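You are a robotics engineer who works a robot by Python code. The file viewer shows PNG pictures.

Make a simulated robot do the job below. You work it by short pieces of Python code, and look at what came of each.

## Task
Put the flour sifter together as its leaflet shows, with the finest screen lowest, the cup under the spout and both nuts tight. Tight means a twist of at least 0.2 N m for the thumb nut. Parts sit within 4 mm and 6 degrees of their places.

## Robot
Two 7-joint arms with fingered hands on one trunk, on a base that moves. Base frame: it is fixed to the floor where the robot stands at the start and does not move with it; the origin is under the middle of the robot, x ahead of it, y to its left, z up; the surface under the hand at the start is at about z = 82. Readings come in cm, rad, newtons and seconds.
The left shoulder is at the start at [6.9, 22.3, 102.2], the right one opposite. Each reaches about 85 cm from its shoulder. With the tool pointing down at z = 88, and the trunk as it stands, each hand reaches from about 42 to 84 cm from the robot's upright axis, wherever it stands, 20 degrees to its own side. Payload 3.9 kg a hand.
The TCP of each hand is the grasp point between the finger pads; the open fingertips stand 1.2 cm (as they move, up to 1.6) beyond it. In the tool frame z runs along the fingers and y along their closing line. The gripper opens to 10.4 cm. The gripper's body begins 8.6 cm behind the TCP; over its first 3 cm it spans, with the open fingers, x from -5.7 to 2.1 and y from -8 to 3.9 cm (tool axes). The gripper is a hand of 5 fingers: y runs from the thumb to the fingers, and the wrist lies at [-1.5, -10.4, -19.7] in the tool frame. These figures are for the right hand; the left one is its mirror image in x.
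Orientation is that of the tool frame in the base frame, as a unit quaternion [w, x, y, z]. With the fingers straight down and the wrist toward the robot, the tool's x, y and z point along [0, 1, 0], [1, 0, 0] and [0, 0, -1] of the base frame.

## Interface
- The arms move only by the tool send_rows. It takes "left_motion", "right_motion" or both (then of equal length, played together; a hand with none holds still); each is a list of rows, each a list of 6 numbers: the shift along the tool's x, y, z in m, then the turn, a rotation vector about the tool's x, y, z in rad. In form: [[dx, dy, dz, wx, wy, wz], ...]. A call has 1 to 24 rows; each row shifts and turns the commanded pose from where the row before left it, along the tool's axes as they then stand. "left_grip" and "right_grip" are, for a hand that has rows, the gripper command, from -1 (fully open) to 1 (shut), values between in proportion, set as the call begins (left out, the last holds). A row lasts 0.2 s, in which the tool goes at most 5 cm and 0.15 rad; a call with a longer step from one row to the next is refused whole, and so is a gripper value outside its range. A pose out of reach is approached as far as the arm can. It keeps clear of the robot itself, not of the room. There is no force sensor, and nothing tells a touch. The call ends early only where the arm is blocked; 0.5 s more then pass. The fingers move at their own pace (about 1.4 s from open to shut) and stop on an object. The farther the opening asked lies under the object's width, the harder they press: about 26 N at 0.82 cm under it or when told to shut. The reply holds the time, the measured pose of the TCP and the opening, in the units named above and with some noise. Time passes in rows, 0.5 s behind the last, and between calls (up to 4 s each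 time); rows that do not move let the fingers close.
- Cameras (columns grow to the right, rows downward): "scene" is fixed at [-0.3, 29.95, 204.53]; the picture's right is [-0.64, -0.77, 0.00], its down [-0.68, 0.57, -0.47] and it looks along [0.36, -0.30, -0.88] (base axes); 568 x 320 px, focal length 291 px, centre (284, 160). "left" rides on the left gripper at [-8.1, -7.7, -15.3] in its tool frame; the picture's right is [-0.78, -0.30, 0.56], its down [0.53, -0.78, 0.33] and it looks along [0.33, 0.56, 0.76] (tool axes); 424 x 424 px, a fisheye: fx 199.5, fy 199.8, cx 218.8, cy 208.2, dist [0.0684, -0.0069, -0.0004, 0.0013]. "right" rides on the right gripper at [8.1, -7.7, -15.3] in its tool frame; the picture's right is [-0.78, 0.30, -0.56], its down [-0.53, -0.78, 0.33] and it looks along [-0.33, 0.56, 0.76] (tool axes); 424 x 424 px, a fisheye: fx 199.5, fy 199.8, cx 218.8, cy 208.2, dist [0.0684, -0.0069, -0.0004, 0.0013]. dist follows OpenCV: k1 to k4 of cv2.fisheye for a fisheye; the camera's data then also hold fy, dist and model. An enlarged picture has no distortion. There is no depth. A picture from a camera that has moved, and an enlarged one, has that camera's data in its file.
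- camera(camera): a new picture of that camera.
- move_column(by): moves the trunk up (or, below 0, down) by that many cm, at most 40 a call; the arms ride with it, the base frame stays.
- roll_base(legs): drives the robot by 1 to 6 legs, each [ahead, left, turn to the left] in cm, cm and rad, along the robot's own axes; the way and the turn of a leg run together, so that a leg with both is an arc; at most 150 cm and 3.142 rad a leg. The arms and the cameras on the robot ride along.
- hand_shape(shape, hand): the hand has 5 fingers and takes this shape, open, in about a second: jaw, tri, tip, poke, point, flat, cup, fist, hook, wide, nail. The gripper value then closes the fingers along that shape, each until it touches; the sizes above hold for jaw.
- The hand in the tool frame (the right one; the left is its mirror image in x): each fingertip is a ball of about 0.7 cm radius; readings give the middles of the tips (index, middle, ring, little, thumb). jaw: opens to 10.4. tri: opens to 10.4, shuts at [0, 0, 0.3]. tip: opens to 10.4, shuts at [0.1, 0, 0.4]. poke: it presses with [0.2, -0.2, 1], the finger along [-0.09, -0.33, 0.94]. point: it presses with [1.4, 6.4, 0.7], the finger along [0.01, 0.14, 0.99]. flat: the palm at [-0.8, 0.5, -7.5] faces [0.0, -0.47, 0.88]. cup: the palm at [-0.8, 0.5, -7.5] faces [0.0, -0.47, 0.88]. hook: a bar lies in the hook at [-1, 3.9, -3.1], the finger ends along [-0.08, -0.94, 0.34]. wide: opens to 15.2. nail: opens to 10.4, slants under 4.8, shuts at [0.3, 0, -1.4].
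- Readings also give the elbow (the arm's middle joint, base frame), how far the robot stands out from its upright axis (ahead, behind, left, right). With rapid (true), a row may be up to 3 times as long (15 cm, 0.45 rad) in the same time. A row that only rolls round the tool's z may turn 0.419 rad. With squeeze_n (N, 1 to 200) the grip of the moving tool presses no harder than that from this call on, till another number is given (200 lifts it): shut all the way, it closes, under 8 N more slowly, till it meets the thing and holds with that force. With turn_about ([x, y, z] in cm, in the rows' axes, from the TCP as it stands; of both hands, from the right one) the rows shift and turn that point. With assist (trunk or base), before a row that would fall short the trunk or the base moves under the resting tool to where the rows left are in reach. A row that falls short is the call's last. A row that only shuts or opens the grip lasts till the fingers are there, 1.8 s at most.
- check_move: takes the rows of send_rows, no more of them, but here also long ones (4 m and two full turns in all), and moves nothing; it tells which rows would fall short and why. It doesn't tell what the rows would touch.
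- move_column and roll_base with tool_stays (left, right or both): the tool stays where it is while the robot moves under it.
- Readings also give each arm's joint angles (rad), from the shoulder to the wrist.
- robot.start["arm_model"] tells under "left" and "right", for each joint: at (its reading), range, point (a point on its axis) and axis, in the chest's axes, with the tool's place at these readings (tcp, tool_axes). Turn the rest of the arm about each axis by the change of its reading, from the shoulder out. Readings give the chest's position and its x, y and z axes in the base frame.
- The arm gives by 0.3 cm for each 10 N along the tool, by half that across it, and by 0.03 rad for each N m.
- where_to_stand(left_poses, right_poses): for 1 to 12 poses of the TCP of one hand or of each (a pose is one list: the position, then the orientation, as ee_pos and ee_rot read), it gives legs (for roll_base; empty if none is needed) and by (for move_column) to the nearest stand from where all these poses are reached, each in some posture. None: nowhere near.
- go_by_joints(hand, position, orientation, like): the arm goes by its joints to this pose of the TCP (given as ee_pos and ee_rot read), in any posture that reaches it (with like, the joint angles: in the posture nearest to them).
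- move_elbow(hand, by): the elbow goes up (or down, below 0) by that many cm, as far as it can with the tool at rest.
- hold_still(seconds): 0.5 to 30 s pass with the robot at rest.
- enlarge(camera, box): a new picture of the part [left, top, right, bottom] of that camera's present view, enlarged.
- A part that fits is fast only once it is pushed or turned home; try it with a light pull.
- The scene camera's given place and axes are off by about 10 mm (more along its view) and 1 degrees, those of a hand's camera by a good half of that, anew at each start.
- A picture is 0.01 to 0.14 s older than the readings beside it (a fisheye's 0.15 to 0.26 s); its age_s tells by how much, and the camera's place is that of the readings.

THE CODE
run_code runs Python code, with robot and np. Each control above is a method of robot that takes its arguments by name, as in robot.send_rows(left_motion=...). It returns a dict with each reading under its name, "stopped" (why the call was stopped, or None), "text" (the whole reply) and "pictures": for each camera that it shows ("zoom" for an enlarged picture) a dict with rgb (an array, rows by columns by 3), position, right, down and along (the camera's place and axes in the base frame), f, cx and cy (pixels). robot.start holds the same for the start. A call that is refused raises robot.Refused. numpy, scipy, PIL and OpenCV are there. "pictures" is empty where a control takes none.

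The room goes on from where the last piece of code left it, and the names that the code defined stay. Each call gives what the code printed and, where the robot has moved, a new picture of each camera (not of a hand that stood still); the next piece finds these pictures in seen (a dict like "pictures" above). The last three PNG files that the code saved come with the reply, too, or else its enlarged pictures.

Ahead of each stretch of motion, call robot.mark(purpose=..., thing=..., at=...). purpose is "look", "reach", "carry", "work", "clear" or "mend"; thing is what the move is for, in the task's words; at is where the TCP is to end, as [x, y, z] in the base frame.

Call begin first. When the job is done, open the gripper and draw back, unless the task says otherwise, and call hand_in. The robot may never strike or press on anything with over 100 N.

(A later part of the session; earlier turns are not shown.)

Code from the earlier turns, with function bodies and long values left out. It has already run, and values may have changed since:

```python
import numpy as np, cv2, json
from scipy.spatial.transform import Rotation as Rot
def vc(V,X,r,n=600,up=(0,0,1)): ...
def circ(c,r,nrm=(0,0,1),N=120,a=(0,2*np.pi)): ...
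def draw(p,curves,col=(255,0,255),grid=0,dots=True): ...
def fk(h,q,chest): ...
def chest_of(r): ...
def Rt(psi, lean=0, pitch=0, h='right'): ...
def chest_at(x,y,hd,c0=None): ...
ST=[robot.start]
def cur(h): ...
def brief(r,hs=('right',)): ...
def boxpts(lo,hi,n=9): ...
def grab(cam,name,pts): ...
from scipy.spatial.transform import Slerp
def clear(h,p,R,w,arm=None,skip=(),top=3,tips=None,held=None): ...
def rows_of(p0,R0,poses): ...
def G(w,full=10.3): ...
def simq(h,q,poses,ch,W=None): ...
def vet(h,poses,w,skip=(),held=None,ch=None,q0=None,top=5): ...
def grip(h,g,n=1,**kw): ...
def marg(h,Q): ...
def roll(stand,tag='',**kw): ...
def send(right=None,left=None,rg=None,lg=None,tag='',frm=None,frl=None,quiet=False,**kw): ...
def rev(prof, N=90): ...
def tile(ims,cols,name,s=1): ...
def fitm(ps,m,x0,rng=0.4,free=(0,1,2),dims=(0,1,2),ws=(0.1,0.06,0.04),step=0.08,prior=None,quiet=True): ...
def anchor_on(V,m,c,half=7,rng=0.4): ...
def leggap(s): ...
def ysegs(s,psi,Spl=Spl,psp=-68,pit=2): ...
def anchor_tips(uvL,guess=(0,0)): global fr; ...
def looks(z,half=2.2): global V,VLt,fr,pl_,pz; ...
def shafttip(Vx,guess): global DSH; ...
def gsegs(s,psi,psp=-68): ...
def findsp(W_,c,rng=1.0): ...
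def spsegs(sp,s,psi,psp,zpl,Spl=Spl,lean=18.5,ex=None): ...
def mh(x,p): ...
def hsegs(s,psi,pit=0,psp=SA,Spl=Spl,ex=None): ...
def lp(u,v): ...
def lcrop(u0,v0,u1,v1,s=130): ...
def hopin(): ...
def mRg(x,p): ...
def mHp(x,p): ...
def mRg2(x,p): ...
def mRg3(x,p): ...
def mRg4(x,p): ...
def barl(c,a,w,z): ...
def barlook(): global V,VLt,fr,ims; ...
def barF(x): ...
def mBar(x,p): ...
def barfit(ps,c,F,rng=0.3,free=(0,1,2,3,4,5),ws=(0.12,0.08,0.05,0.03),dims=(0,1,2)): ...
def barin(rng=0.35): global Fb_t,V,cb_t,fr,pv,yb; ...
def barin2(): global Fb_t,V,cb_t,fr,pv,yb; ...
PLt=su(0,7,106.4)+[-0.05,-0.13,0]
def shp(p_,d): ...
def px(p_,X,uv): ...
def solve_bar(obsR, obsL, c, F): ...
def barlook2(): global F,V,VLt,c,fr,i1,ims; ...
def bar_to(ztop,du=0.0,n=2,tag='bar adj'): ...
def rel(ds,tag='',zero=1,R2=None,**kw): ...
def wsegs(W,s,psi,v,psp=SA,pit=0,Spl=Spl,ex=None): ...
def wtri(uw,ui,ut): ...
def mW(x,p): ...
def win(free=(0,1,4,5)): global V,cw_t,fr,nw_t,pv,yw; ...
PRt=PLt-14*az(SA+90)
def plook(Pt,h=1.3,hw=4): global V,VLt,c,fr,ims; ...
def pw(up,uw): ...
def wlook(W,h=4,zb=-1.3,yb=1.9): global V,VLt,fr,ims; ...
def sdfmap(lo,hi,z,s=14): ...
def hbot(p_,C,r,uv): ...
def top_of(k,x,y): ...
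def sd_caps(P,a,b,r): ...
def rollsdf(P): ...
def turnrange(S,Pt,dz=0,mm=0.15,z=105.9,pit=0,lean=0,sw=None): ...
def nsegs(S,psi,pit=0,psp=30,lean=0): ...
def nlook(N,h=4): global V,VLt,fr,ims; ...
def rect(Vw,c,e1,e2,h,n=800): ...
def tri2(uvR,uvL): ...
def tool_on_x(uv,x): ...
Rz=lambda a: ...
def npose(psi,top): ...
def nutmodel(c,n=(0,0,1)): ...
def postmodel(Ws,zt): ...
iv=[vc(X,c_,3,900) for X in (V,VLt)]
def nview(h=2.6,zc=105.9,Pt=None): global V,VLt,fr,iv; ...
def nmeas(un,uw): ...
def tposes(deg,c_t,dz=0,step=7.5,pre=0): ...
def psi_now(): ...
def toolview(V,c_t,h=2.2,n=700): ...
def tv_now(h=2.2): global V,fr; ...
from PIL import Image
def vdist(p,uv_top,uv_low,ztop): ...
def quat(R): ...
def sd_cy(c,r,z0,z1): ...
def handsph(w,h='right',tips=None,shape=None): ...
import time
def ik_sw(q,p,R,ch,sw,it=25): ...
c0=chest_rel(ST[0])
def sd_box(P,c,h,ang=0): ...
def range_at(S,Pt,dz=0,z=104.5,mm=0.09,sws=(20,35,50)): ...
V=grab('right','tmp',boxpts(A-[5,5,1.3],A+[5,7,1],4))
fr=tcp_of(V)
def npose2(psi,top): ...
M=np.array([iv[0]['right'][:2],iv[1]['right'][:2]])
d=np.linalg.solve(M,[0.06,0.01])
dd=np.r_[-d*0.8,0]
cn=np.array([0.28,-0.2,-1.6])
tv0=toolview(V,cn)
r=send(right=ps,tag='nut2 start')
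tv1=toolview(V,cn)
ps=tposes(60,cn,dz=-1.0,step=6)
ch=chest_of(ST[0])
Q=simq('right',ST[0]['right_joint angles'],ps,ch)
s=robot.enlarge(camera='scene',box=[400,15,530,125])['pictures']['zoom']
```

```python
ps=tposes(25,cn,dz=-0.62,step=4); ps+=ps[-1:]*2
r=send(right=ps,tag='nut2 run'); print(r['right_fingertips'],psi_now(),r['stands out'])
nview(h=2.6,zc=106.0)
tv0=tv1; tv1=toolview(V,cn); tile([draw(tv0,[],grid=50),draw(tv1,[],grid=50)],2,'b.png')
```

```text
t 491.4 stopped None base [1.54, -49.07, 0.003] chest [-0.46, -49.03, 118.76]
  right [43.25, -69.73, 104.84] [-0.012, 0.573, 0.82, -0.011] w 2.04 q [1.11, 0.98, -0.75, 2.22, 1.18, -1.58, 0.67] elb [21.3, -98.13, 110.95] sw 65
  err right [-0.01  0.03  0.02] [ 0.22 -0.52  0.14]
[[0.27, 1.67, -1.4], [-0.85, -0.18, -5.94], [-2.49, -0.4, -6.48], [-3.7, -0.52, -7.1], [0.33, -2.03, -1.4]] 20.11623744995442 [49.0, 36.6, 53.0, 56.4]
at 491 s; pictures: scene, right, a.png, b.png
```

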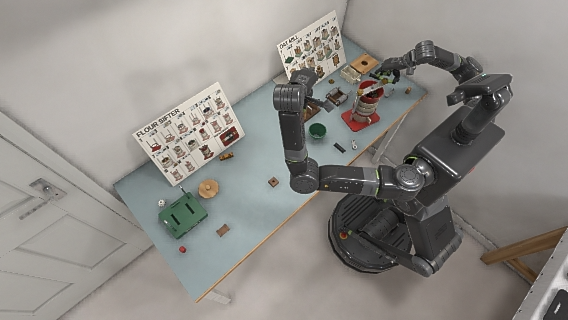

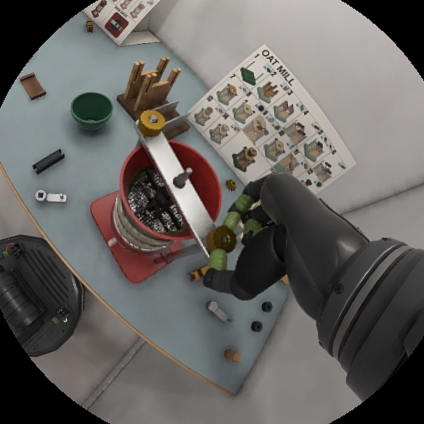

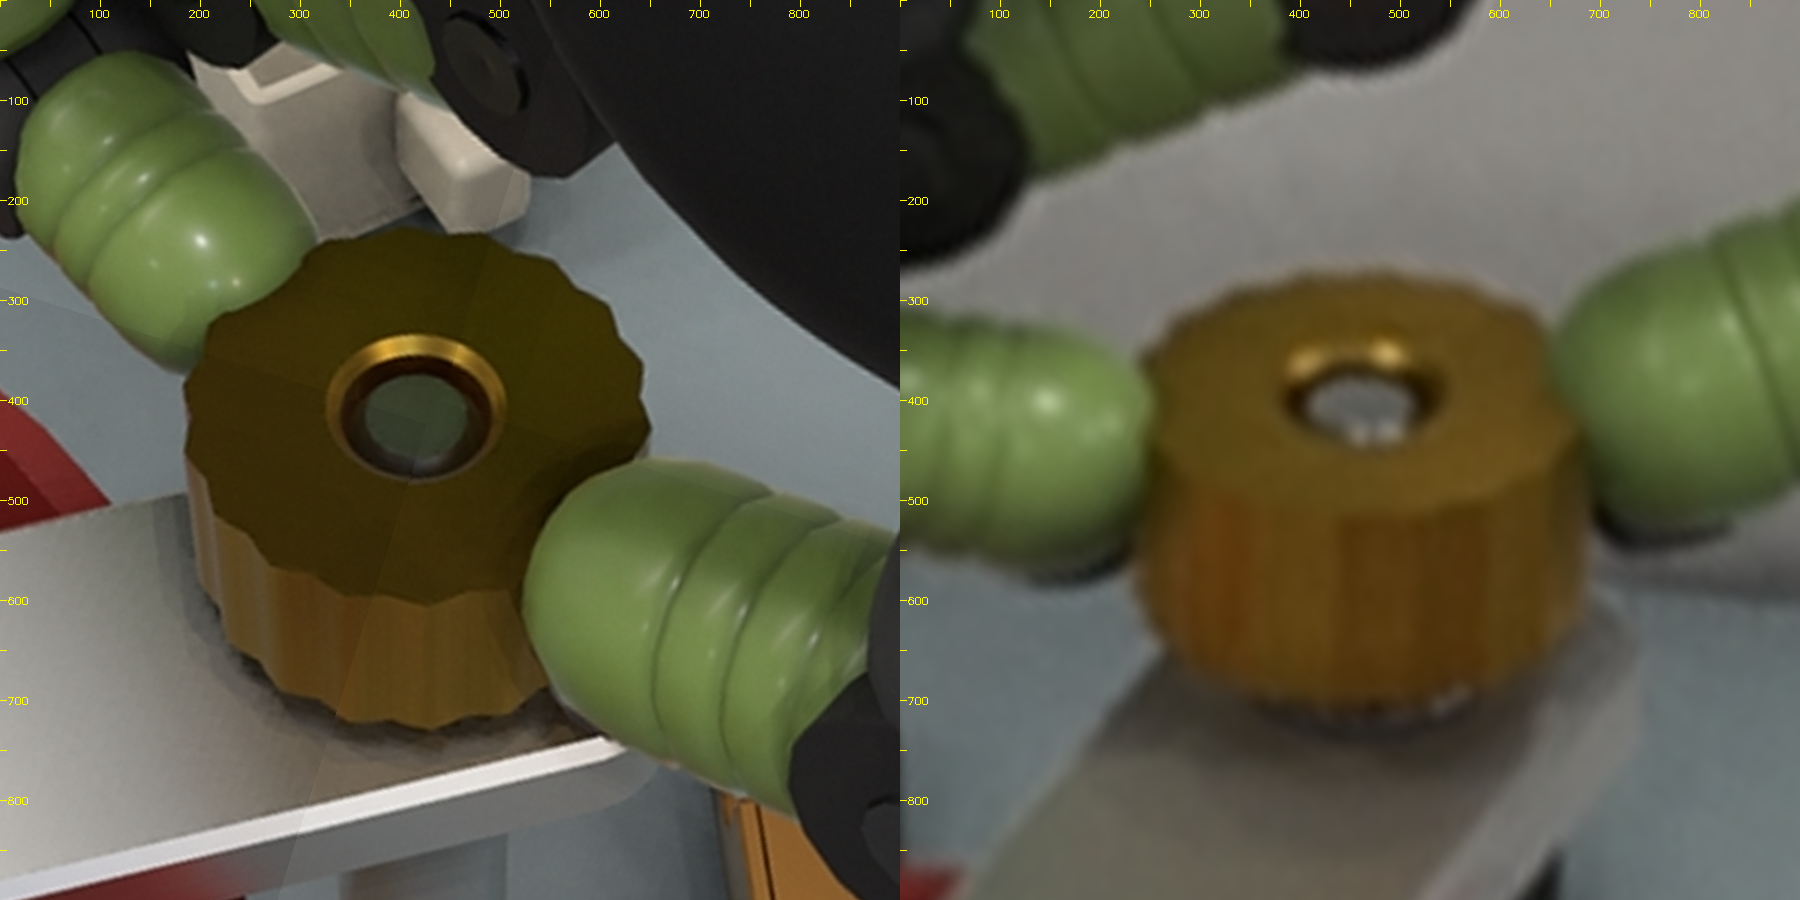

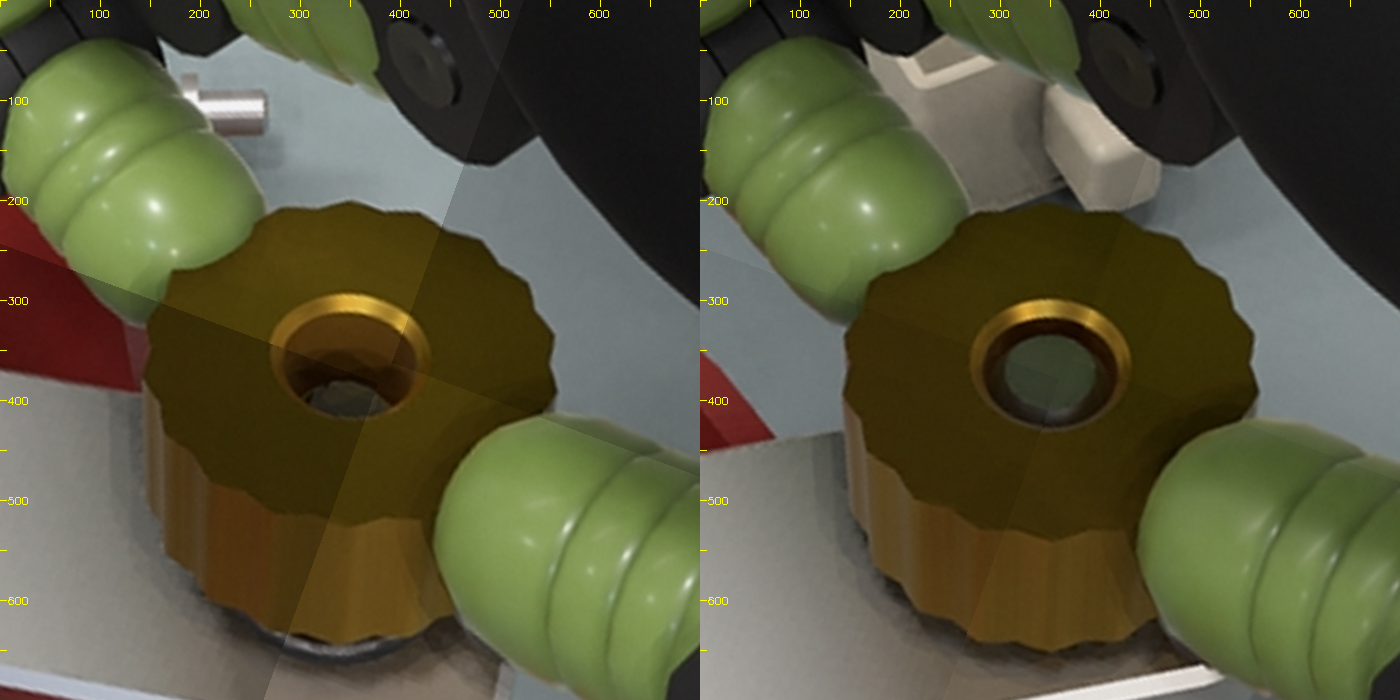

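```python
ps=tposes(16,cn,dz=-0.6,step=3); ps+=ps[-1:]*2
r=send(right=ps,tag='nut2 seat'); print(r['right_fingertips'],psi_now(),r['stands out'])
nview(h=2.6,zc=106.0)
tv0=tv1; tv1=toolview(V,cn); tile([draw(tv0,[],grid=50),draw(tv1,[],grid=50)],2,'b.png')
```

```text
t 493.3 stopped None base [1.54, -49.07, 0.003] chest [-0.51, -48.93, 118.81]
  right [43.13, -69.62, 104.7] [-0.008, 0.683, 0.731, -0.01] w 2.23 q [1.16, 0.92, -0.81, 2.26, 1.04, -1.74, 0.99] elb [22.91, -96.81, 110.97] sw 66
  err right [-0.06  0.17  0.46] [-0.49 -0.39 -0.21]
[[0.34, 1.72, -1.58], [-0.85, -0.18, -5.94], [-2.49, -0.4, -6.48], [-3.7, -0.52, -7.1], [0.21, -2.04, -1.55]] 3.887025515712952 [48.9, 36.7, 53.0, 55.0]
at 493 s; pictures: scene, right, a.png, b.png
```

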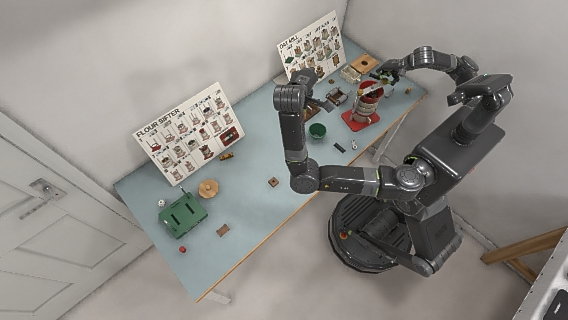

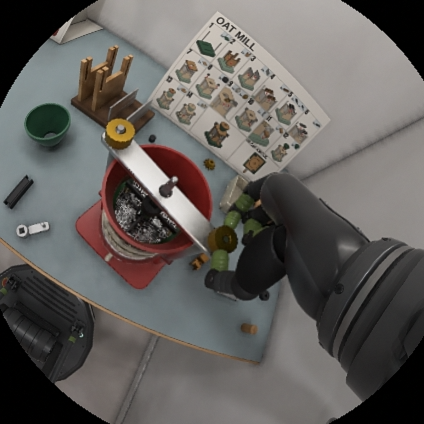

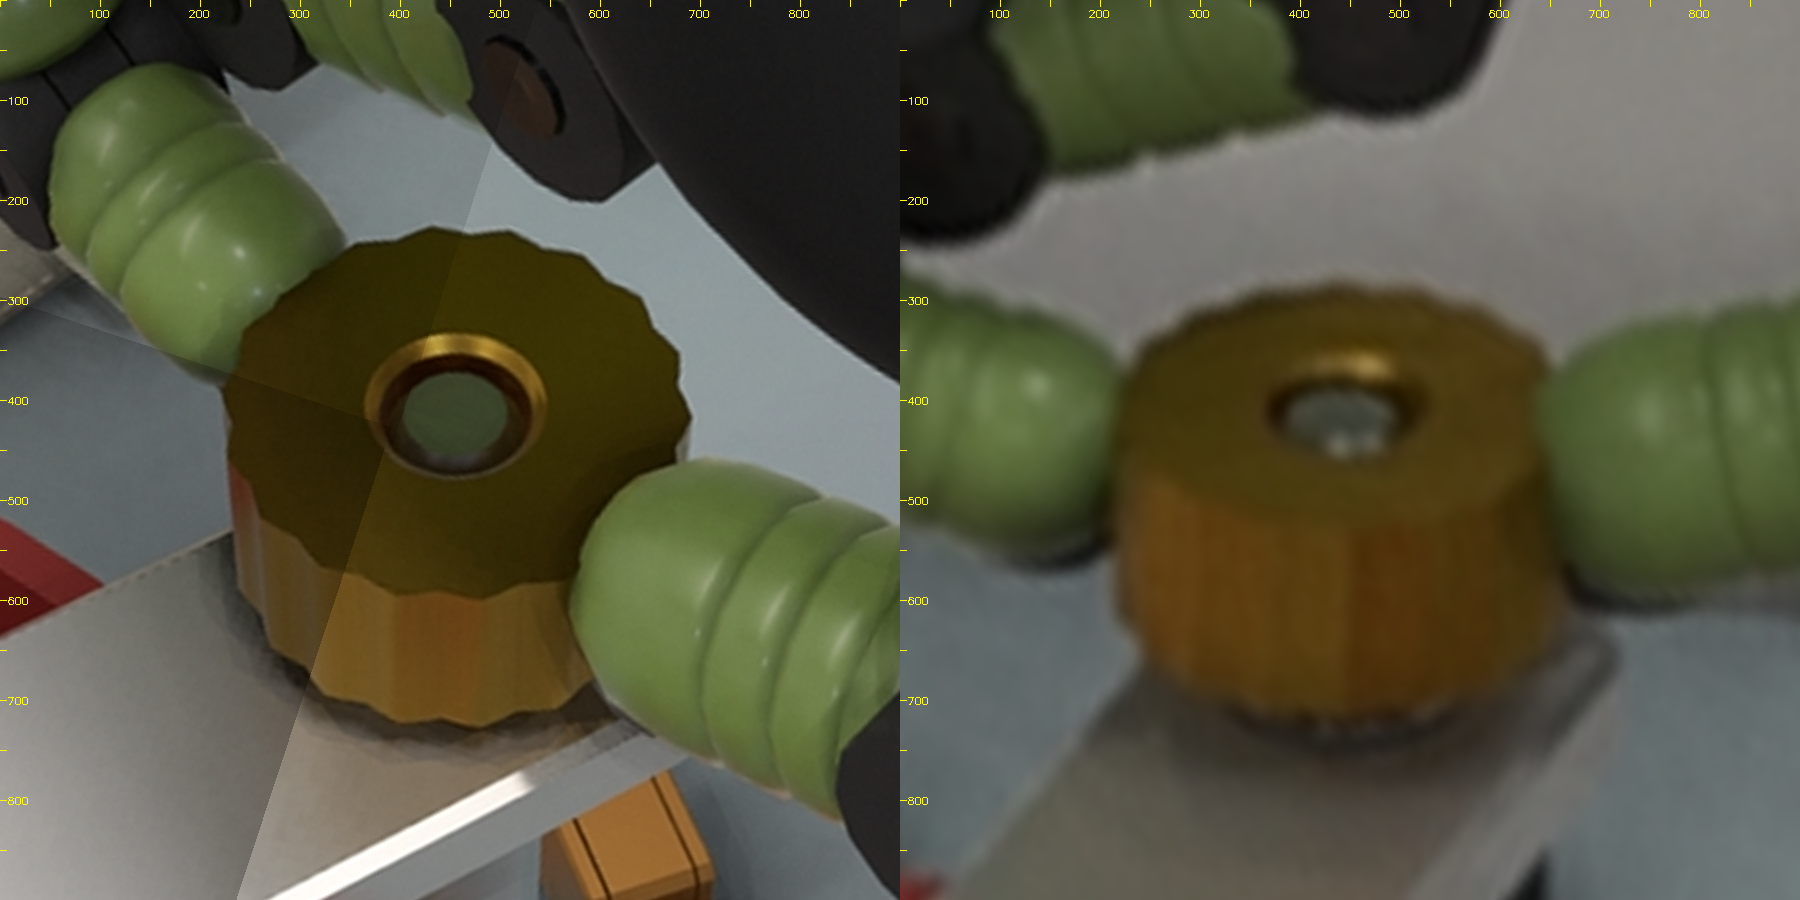

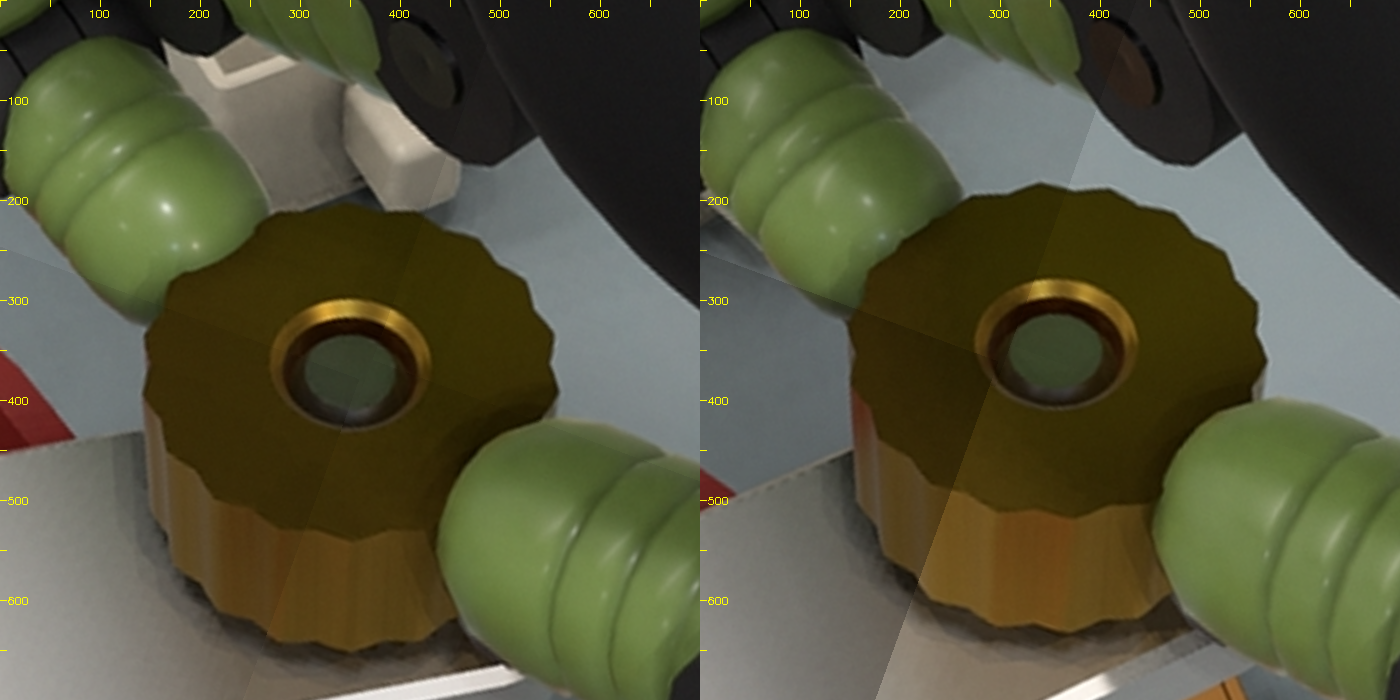

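```python
def feas(S,Pt,dz=0,z=104.6,mm=0.1):
    ch=chest_at(*S,c0=(c0[0]+[0,0,dz],c0[1])); P=np.r_[Pt[:2],z]; out={}
    for sw in (35,55,75,95):
        q=np.array([1.1,0.99,-0.7,2.0,1.44,-1.48,0.16]); q=ik_sw(q,P,Rt(40),ch,sw)
        if q is None: continue
        for sg in (1,-1):
            qq=q.copy()
            for k in range(0,14):
                a=40+sg*15*k; qn=ik_sw(qq,P,Rt(a),ch,sw,it=12)
                if qn is None: break
                qq=qn
                if marg('right',qn[None])>mm and qn[3]>0.35: out.setdefault(a,[]).append(sw)
    lo=hi=40
    while lo-15 in out: lo-=15
    while hi+15 in out: hi+=15
    return hi,lo,''.join(str(min(out[a])//10) for a in range(hi,lo-1,-15) if a in out)
t0=time.time()
for S in ((1.5,-49,0),(0,-38,0),(-5,-38,0),(-2,-32,0),(-4,-36,-10)):
    print(S,[(dz,feas(S,PLt,dz),feas(S,PRt,dz)) for dz in (0,8)])
print(time.time()-t0)
```

```text
(1.5, -49, 0) [(0, (160, -20, '9755333335779'), (160, -35, '99755533355799')), (8, (175, -35, '977553333335799'), (175, -50, '9977553333335799'))]
(0, -38, 0) [(0, (145, -35, '9755333335779'), (130, -50, '9755533335779')), (8, (160, -50, '977553333335799'), (145, -65, '977553333335799'))]
(-5, -38, 0) [(0, (145, -50, '97553333335799'), (130, -65, '97553333355799')), (8, (145, -65, '975333333335799'), (145, -65, '997553333333579'))]
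(-2, -32, 0) [(0, (145, -50, '97755333355799'), (115, -65, '9755333335799')), (8, (145, -65, '975533333335799'), (130, -80, '975533333335799'))]
(-4, -36, -10) [(0, (130, -50, '9753333335779'), (115, -65, '9753333335779')), (8, (145, -65, '975333333333799'), (130, -80, '975333333335799'))]
12.018532037734985
at 493 s; pictures: none, as the robot has not moved
```

```python
r=rel([[0,0,0.2],[0,0,0.42]],'nut2 ease',zero=0)
r=grip('right',G(3.6)); tv0=tv_now(); p0,R0=cur('right')
S3=(-3,-36,0); robot.mark(purpose='work',thing='thumb nut',at=[float(x) for x in p0])
r=roll(S3,'shift stand',tool_stays='right'); brief(r); print(r["right joints allow a turn about the tool's z of"],r['stands out'],cur('right')[0]-p0,psi_now())
nview(h=2.6,zc=106.0)
tv1=toolview(V,cn); tile([draw(tv0,[],grid=50),draw(tv1,[],grid=50)],2,'b.png')
```

```text
t 494.1 stopped None base [1.55, -49.06, 0.003] chest [-0.38, -48.94, 118.81]
  right [43.04, -69.69, 104.88] [-0.009, 0.682, 0.732, -0.012] w 2.18 q [1.16, 0.93, -0.81, 2.26, 1.05, -1.74, 0.99] elb [22.91, -96.81, 110.97] sw 66
  err right [-0.09 -0.07 -0.24] [-0.09  0.24  0.16]
[[0.33, 1.73, -1.41], [-0.85, -0.18, -5.94], [-2.49, -0.4, -6.48], [-3.7, -0.52, -7.1], [0.21, -2.04, -1.55]]
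grip t 495.7 None w 3.66 [[0.18, 2.53, -1.34], [-0.83, -0.33, -4.74], [-2.47, -0.68, -5.83], [-3.68, -0.76, -6.42], [0.18, -2.63, -1.51]]
t 499.2 stopped None base [-2.49, -36.31, 0.001] chest [-4.92, -36.14, 118.78]
  stand [ -2.49 -36.31   0.06] right [43.27, -69.83, 104.53] w 3.66
t 499.2 stopped None base [-2.49, -36.31, 0.001] chest [-4.92, -36.14, 118.78]
  right [43.27, -69.83, 104.53] [-0.013, 0.681, 0.732, -0.012] w 3.66 q [1.04, 1.2, -0.69, 1.99, 1.19, -1.46, 0.58] elb [11.01, -88.6, 113.23] sw 69
Traceback (most recent call last):
  File "code383", line 4, in <module>
    r=roll(S3,'shift stand',tool_stays='right'); brief(r); print(r["right joints allow a turn about the tool's z of"],r['stands out'],cur('right')[0]-p0,psi_now())
                                                                 ~^^^^^^^^^^^^^^^^^^^^^^^^^^^^^^^^^^^^^^^^^^^^^^^^^^^
KeyError: "right joints allow a turn about the tool's z of"
at 499 s; pictures: scene, right, left, 3153_zoom.png, 3154_zoom.png, 3155_zoom.png
```

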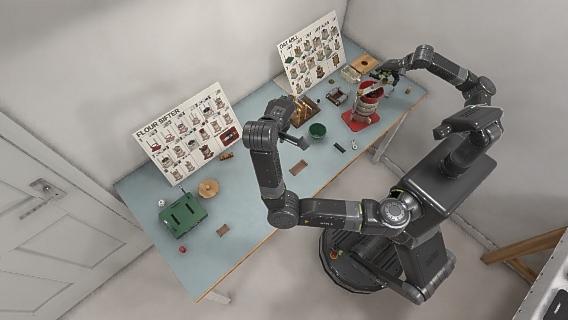

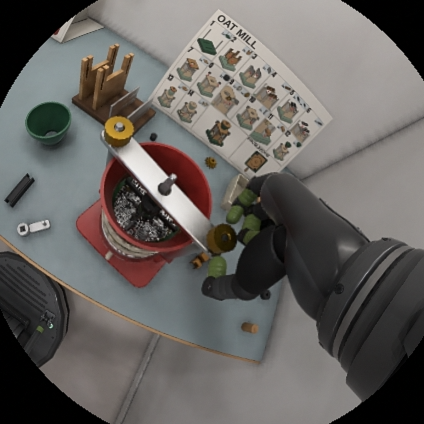

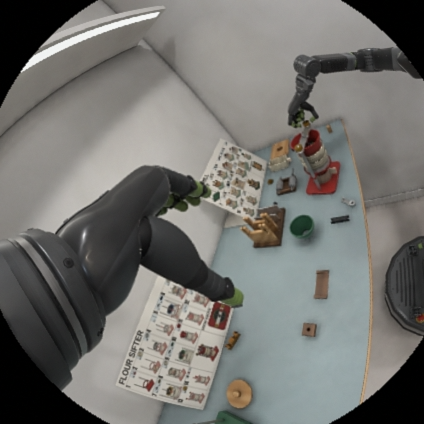

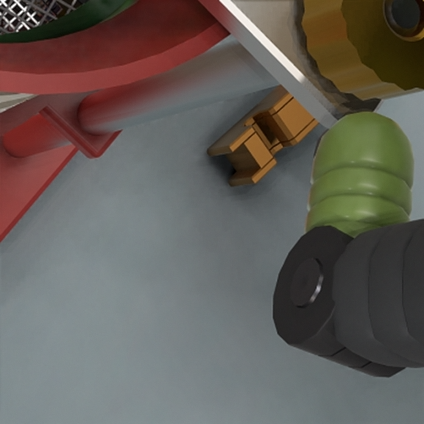

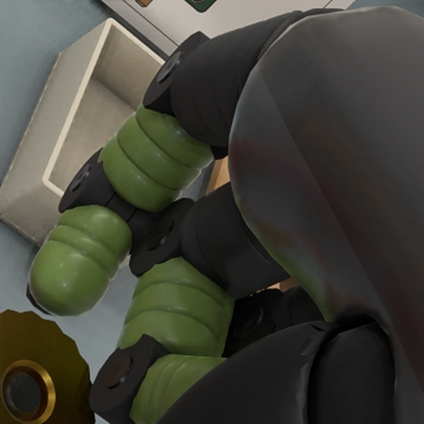

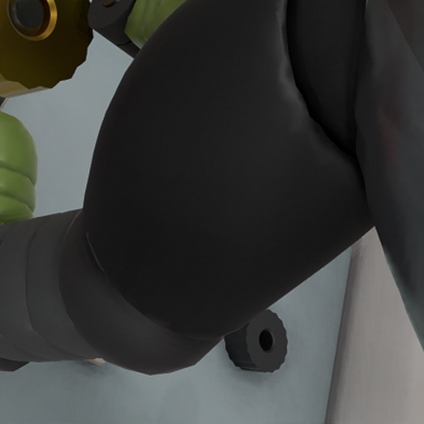

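```python
print(ST[0]['text'])
nview(h=2.6,zc=106.0)
tv1=toolview(V,cn); tile([draw(tv0,[],grid=50),draw(tv1,[],grid=50)],2,'b.png')
print(p0,cur('right')[0])
```

```text
time: 499.2
left_ee_pos: [39.34, -6.33, 132.02]
left_ee_rot: [0.167, 0.952, 0.252, 0.044]
left_width: 10.35
left_shape: jaw
left_fingertips: [[-0.59, 5.79, 0.25], [1.14, 5.93, 0.45], [2.81, 6.0, 0.06], [4.29, 5.69, -1.89], [0.04, -5.89, 0.1]]
left_joint angles: [1.504, 0.812, -0.199, 1.487, 1.761, -1.922, -0.232]
left_elbow: [22.13, 9.66, 118.25]
right_ee_pos: [43.27, -69.83, 104.53]
right_ee_rot: [-0.013, 0.681, 0.732, -0.012]
right_width: 3.66
right_shape: nail
right_fingertips: [[0.18, 2.53, -1.34], [-0.83, -0.33, -4.74], [-2.54, -0.73, -5.66], [-3.62, -0.87, -6.07], [0.18, -2.63, -1.51]]
right_joint angles: [1.04, 1.196, -0.689, 1.993, 1.189, -1.461, 0.576]
right_elbow: [11.01, -88.6, 113.23]
trunk travel left (down, up): [-30.3, 8.9]
robot x, y, heading: [-2.49, -36.31, 0.001]
stands out: [52.8, 36.6, 52.8, 60.1]
chest position: [-4.92, -36.14, 118.78]
chest axes: [[0.9995, -0.0033, -0.0307], [0.0033, 1.0, 0.0004], [0.0307, -0.0005, 0.9995]]
[ 43.2  -69.91 104.59] [ 43.27 -69.83 104.53]
at 499 s; pictures: a.png, b.png
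```

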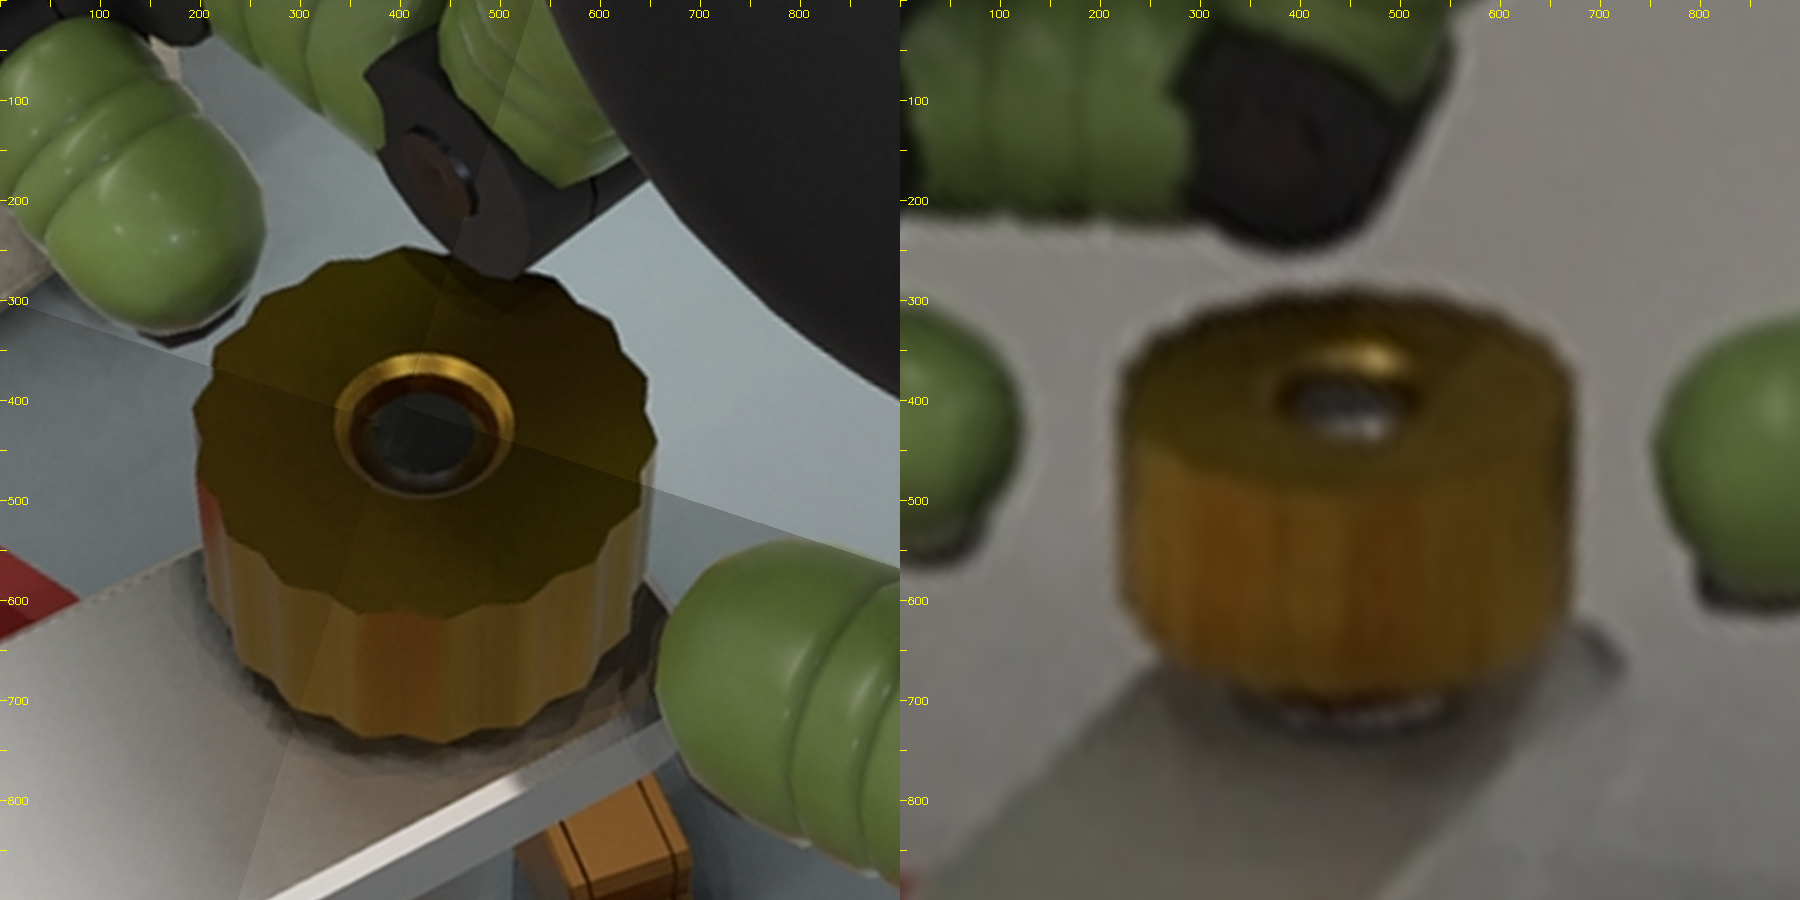

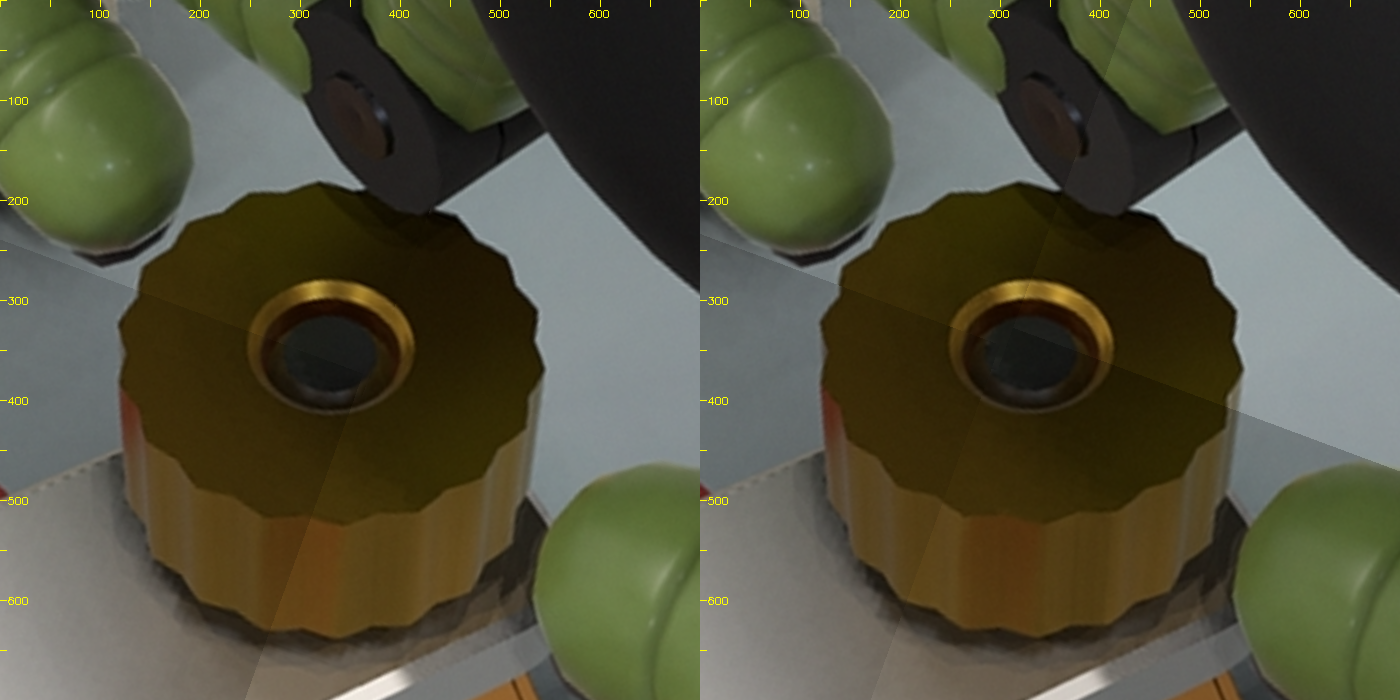

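```python
p,R=cur('right'); print(psi_now())
def ring_poses(C,psis,c_t,pit=0): return [(np.array(C)-Rt(a,0,pit)@np.array(c_t),Rt(a,0,pit)) for a in psis]
cn=np.array([0.3,-0.17,-1.65]); CR=p+R@np.array([0.36,-0.13,-1.7]); print(CR)
for seq in (list(range(20,201,20)),[20,60,100,120,80,40,0,-20,-40,-50,-60,-70,-80,-90,-100]):
    c=robot.check_move(right_motion=rows_of(p,R,ring_poses(CR,seq,cn)).tolist()); print(seq,c['text'][:500])
for a in (140,120,100,80,-40,-60,-80,-101):
    (pp,RR),=ring_poses(CR-[0,0,0.45],[a],cn); print(a,clear('right',pp,RR,3.6,None,skip=('table','postR'),top=4))
```

```text
4.136925824468981
[ 43.17462843 -69.48054384 106.23448956]
[20, 40, 60, 80, 100, 120, 140, 160, 180, 200] every row is in reach
right fingertips at the last pose, as now bent (base frame): [[40.5, -70.3, 106.1], [42.8, -68.4, 109.5], [42.6, -66.7, 110.3], [42.4, -65.6, 110.8], [45.4, -68.5, 106.1]]
[20, 60, 100, 120, 80, 40, 0, -20, -40, -50, -60, -70, -80, -90, -100] every row is in reach
right fingertips at the last pose, as now bent (base frame): [[42.5, -72.1, 106.1], [42.0, -69.2, 109.5], [40.4, -68.5, 110.3], [39.4, -68.1, 110.8], [43.4, -67.0, 106.2]]
140 [(0.5, 'bar', 'thumb'), (0.7, 'shaft', 'little'), (1.0, 'hopper', 'index'), (5.4, 'ring1', 'index')]
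120 [(0.1, 'bar', 'index'), (1.0, 'hopper', 'index'), (1.3, 'shaft', 'little'), (5.1, 'sp1', 'index')]
100 [(0.1, 'bar', 'index'), (1.0, 'hopper', 'index'), (2.1, 'shaft', 'ring'), (4.8, 'sp1', 'index')]
80 [(0.1, 'bar', 'index'), (1.0, 'hopper', 'index'), (2.0, 'shaft', 'index'), (4.6, 'sp1', 'index')]
-40 [(0.4, 'bar', 'thumb'), (1.0, 'hopper', 'thumb'), (4.7, 'shaft', 'thumb'), (5.5, 'ring1', 'thumb')]
-60 [(0.1, 'bar', 'thumb'), (1.0, 'hopper', 'thumb'), (3.1, 'shaft', 'thumb'), (5.3, 'sp1', 'thumb')]
-80 [(0.1, 'bar', 'thumb'), (1.0, 'hopper', 'thumb'), (1.6, 'shaft', 'thumb'), (4.9, 'sp1', 'thumb')]
-101 [(0.1, 'bar', 'thumb'), (0.8, 'shaft', 'thumb'), (1.0, 'hopper', 'thumb'), (4.7, 'sp1', 'thumb')]
at 499 s; pictures: scene
```

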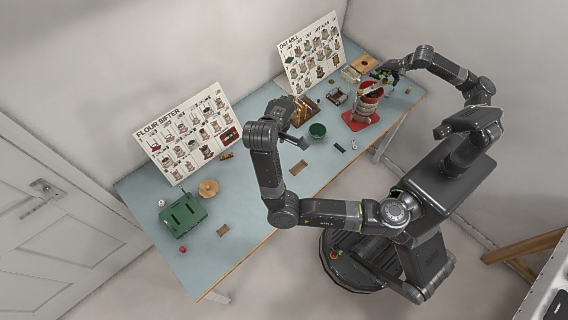

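```python
AL="right joints allow a turn about the tool's z of"
r=grip('right',1,squeeze_n=10); tv0=tv_now()
ps=tposes(64,np.array([0.33,-0.15,-1.65]),dz=0,step=8); ps+=ps[-1:]*2
r=send(right=ps,tag='nut2 turn'); print(r['right_fingertips'],psi_now(),r.get(AL),r['stands out'])
tv1=tv_now(); tile([draw(tv0,[],grid=50),draw(tv1,[],grid=50)],2,'b.png')
```

```text
grip t 501.3 None w 1.98 [[0.3, 1.7, -1.27], [-0.78, -0.24, -5.87], [-2.43, -0.62, -6.38], [-3.62, -0.69, -6.85], [0.32, -1.88, -1.46]]
t 503.6 stopped None base [-2.49, -36.31, 0.001] chest [-4.89, -36.07, 118.5]
  right [42.64, -69.65, 104.64] [-0.016, 0.966, 0.258, -0.002] w 1.92 q [1.52, 1.0, -1.26, 1.98, 1.01, -2.02, 1.81] elb [17.93, -85.37, 117.53] sw 80
  err right [-0.26  0.07  0.06] [-0.26 -0.26 -0.15]
[[0.3, 1.7, -1.27], [-0.77, -0.23, -5.82], [-2.45, -0.56, -6.49], [-3.72, -0.61, -7.04], [0.18, -1.92, -1.36]] -60.08884799156833 [1.571, -4.363] [49.6, 36.8, 52.8, 56.2]
at 504 s; pictures: scene, right, b.png
```

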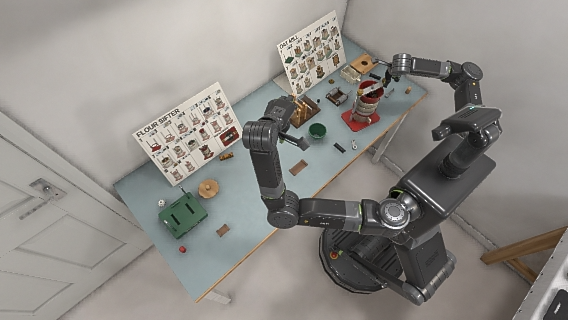

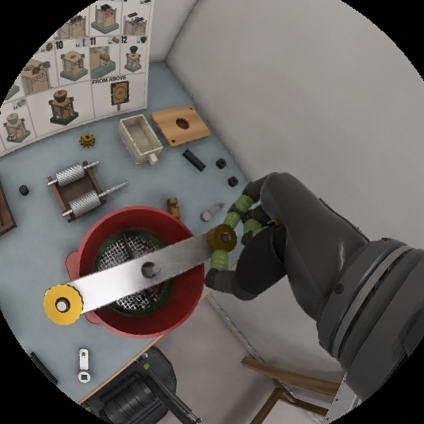

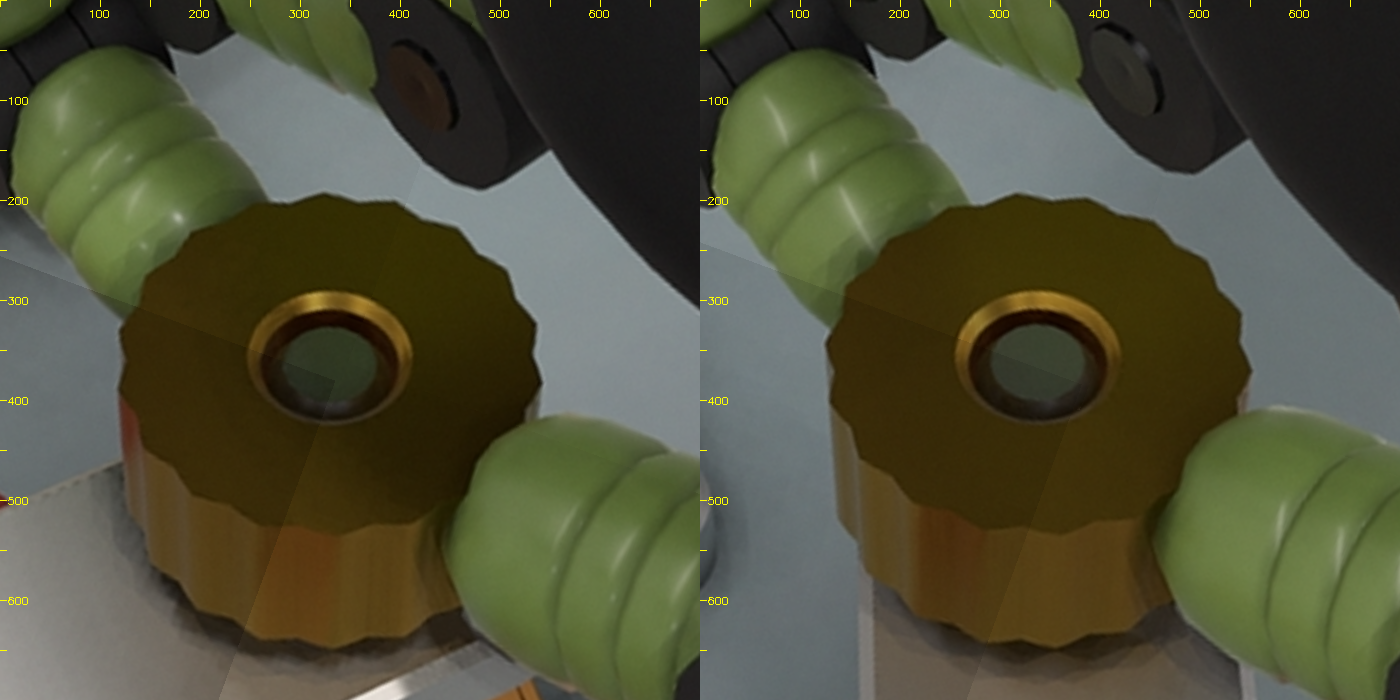

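```python
def nutfit(tv,F,zt=-1.65,show=None):
    # nut top centre in the tool frame (height taken as zt) and the post tip's stand-out
    x0=F[0]+F[1]@np.array([0.3,-0.17,zt])
    m=rev([(0.515,0),(1.295,0)],N=400)
    x=fitm([tv],m,x0,rng=0.4,free=(0,1),dims=(0,1),step=0.04,ws=(0.08,0.05,0.04))
    return x[:3],(x[:3]-F[0])@F[1]
def tipfit(tv,c,h0):
    m=rev([(0.295,0)],N=600); x=fitm([tv],m,c+[0,0,h0],rng=0.15,free=(2,),dims=(2,),step=0.02,ws=(0.04,0.03)); return x[2]-c[2]
t0=time.time(); c_,ct=nutfit(tv1,fr); h_=tipfit(tv1,c_,-0.05); print(np.round(ct,2),round(h_,3),time.time()-t0)
tile([draw(tv1,[circ(c_,0.515,N=36),circ(c_,1.295,N=72),circ(c_+[0,0,h_],0.295,N=24)])],1,'a.png')
```

```text
[ 0.39 -0.14 -1.65] -0.068 0.41803908348083496
at 504 s; pictures: a.png
```

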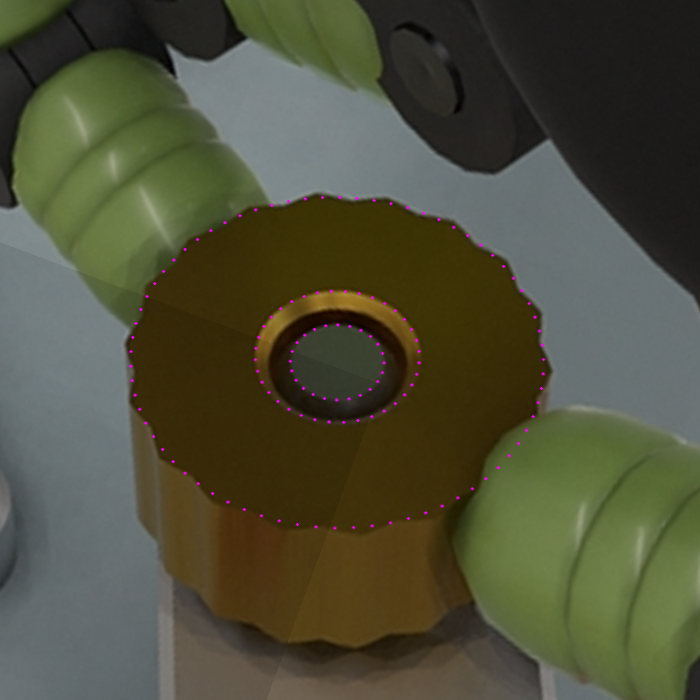

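```python
cn=np.array([0.32,-0.19,-1.7]); HIST=[]
def look_nut(h0,tag=''):
    tv=tv_now(); c_,ct=nutfit(tv,fr,zt=cn[2]); h_=tipfit(tv,c_,h0); HIST.append((tag,ST[0]['time'],ct,h_))
    print('   ',tag,'nut in tool',np.round(ct[:2],2),'tip %.3f'%h_,'psi %.1f'%psi_now(),'z',ST[0]['right_ee_pos'][2],'w',ST[0]['right_width'])
    return draw(tv,[circ(c_,0.515,N=24),circ(c_+[0,0,h_],0.295,N=16)],grid=50),ct,h_
def ease(n):
    w=np.ones(n); w[0]=w[-1]=0.5; return np.cumsum(w)/w.sum()
def swing(psi1,ct,dz=0,level=True,tag='swing',**kw):
    # turn about the nut's axis (tool point ct), ending with the point cn on it
    p,R=cur('right'); C=p+R@ct; a0=psi_now(); a0=a0+360*round((psi_ref[0]-a0)/360); d=psi1-a0; n=int(np.ceil(abs(d)/8.3))+1
    Rl=Rz(-a0)@R; Sl=Slerp([0,1],Rot.from_matrix(np.array([Rl,Rt(0) if level else Rl]))); ps=[]
    for f in ease(n):
        Rr=Rz(a0+d*f)@Sl(f).as_matrix(); ps.append((C+[0,0,dz*f]-Rr@(ct+(cn-ct)*f*level),Rr))
    ps+=ps[-1:]*min(1,24-n) if n<24 else []
    r=send(right=ps,frm=(p,R),tag=tag,quiet=True,**kw); psi_ref[0]=psi1
    print('  ',tag,'t',r['time'],r['stopped'],'elb',r['right_elbow'],'out',r['stands out'][3],'q',r['right_joint angles']); return r
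psi_ref=[-60.]
r=grip('right',G(3.5)); i0,ct,h_=look_nut(-0.06,'open')
r=swing(120,ct,tag='nut2 back'); i1,ct,h_=look_nut(h_,'back')
tile([i0,i1],2,'a.png')
```

```text
grip t 505.9 None w 3.54 [[0.19, 2.47, -1.35], [-0.92, -0.42, -4.65], [-2.49, -0.69, -5.48], [-3.54, -0.81, -6.17], [0.18, -2.54, -1.56]]
    open nut in tool [ 0.23 -0.21] tip -0.059 psi -59.8 z 104.59 w 3.54
  err right [ 0.15  0.03 -0.01] [ 0.14 -0.08  0.02]
   nut2 back t 510.9 None elb [20.5, -83.1, 116.95] out 54.1 q [1.499, 0.908, -1.194, 1.203, 2.072, -1.927, -1.628]
    back nut in tool [ 0.73 -0.11] tip -0.270 psi 120.0 z 104.59 w 3.54
at 511 s; pictures: scene, right, a.png
```

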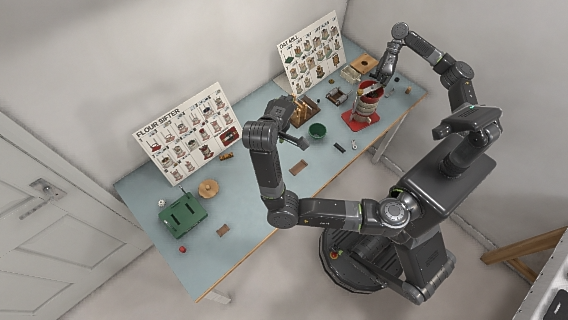

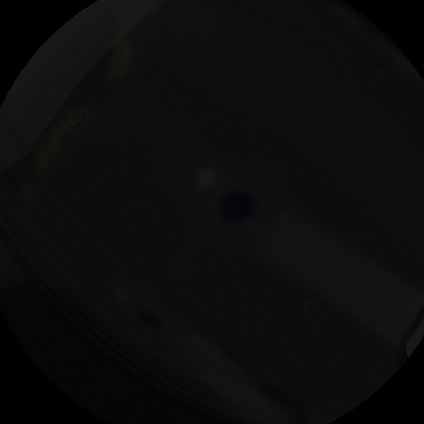

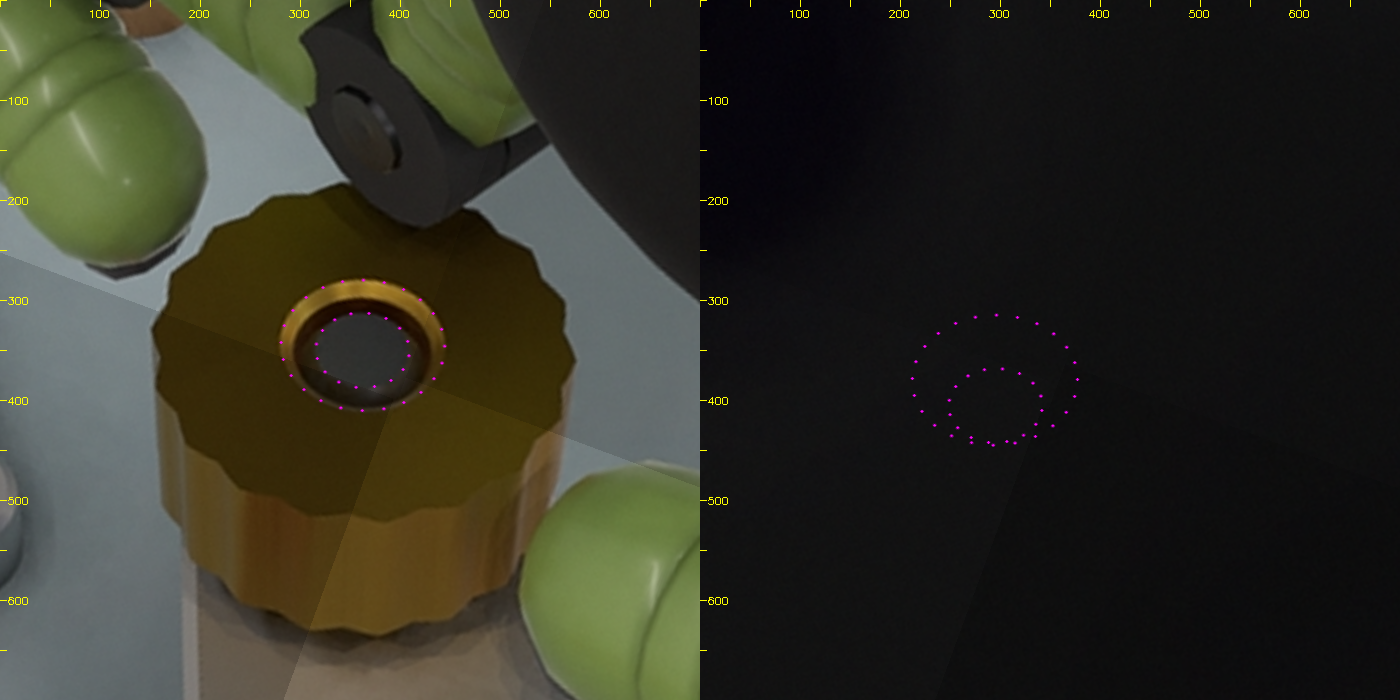

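```python
p,R=cur('right'); c_=p+R@cn; VLt=grab('left','tmpl',boxpts(c_-[3,3,3],c_+[3,3,3],4)); im=vc(VLt,c_,3.5,800)
tp=[p+R@np.array(ST[0]['right_fingertips'][k]) for k in (0,4)]
s=robot.enlarge(camera='scene',box=[360,25,440,105])['pictures']['zoom']
tile([draw(im,[circ(c_,1.3,N=48),circ(tp[0],0.7,-im['along'],24),circ(tp[1],0.7,-im['along'],24)],grid=50),cv2.resize(s['rgb'],(800,800),interpolation=cv2.INTER_CUBIC)],2,'a.png')
```

```text
at 511 s; pictures: a.png
```

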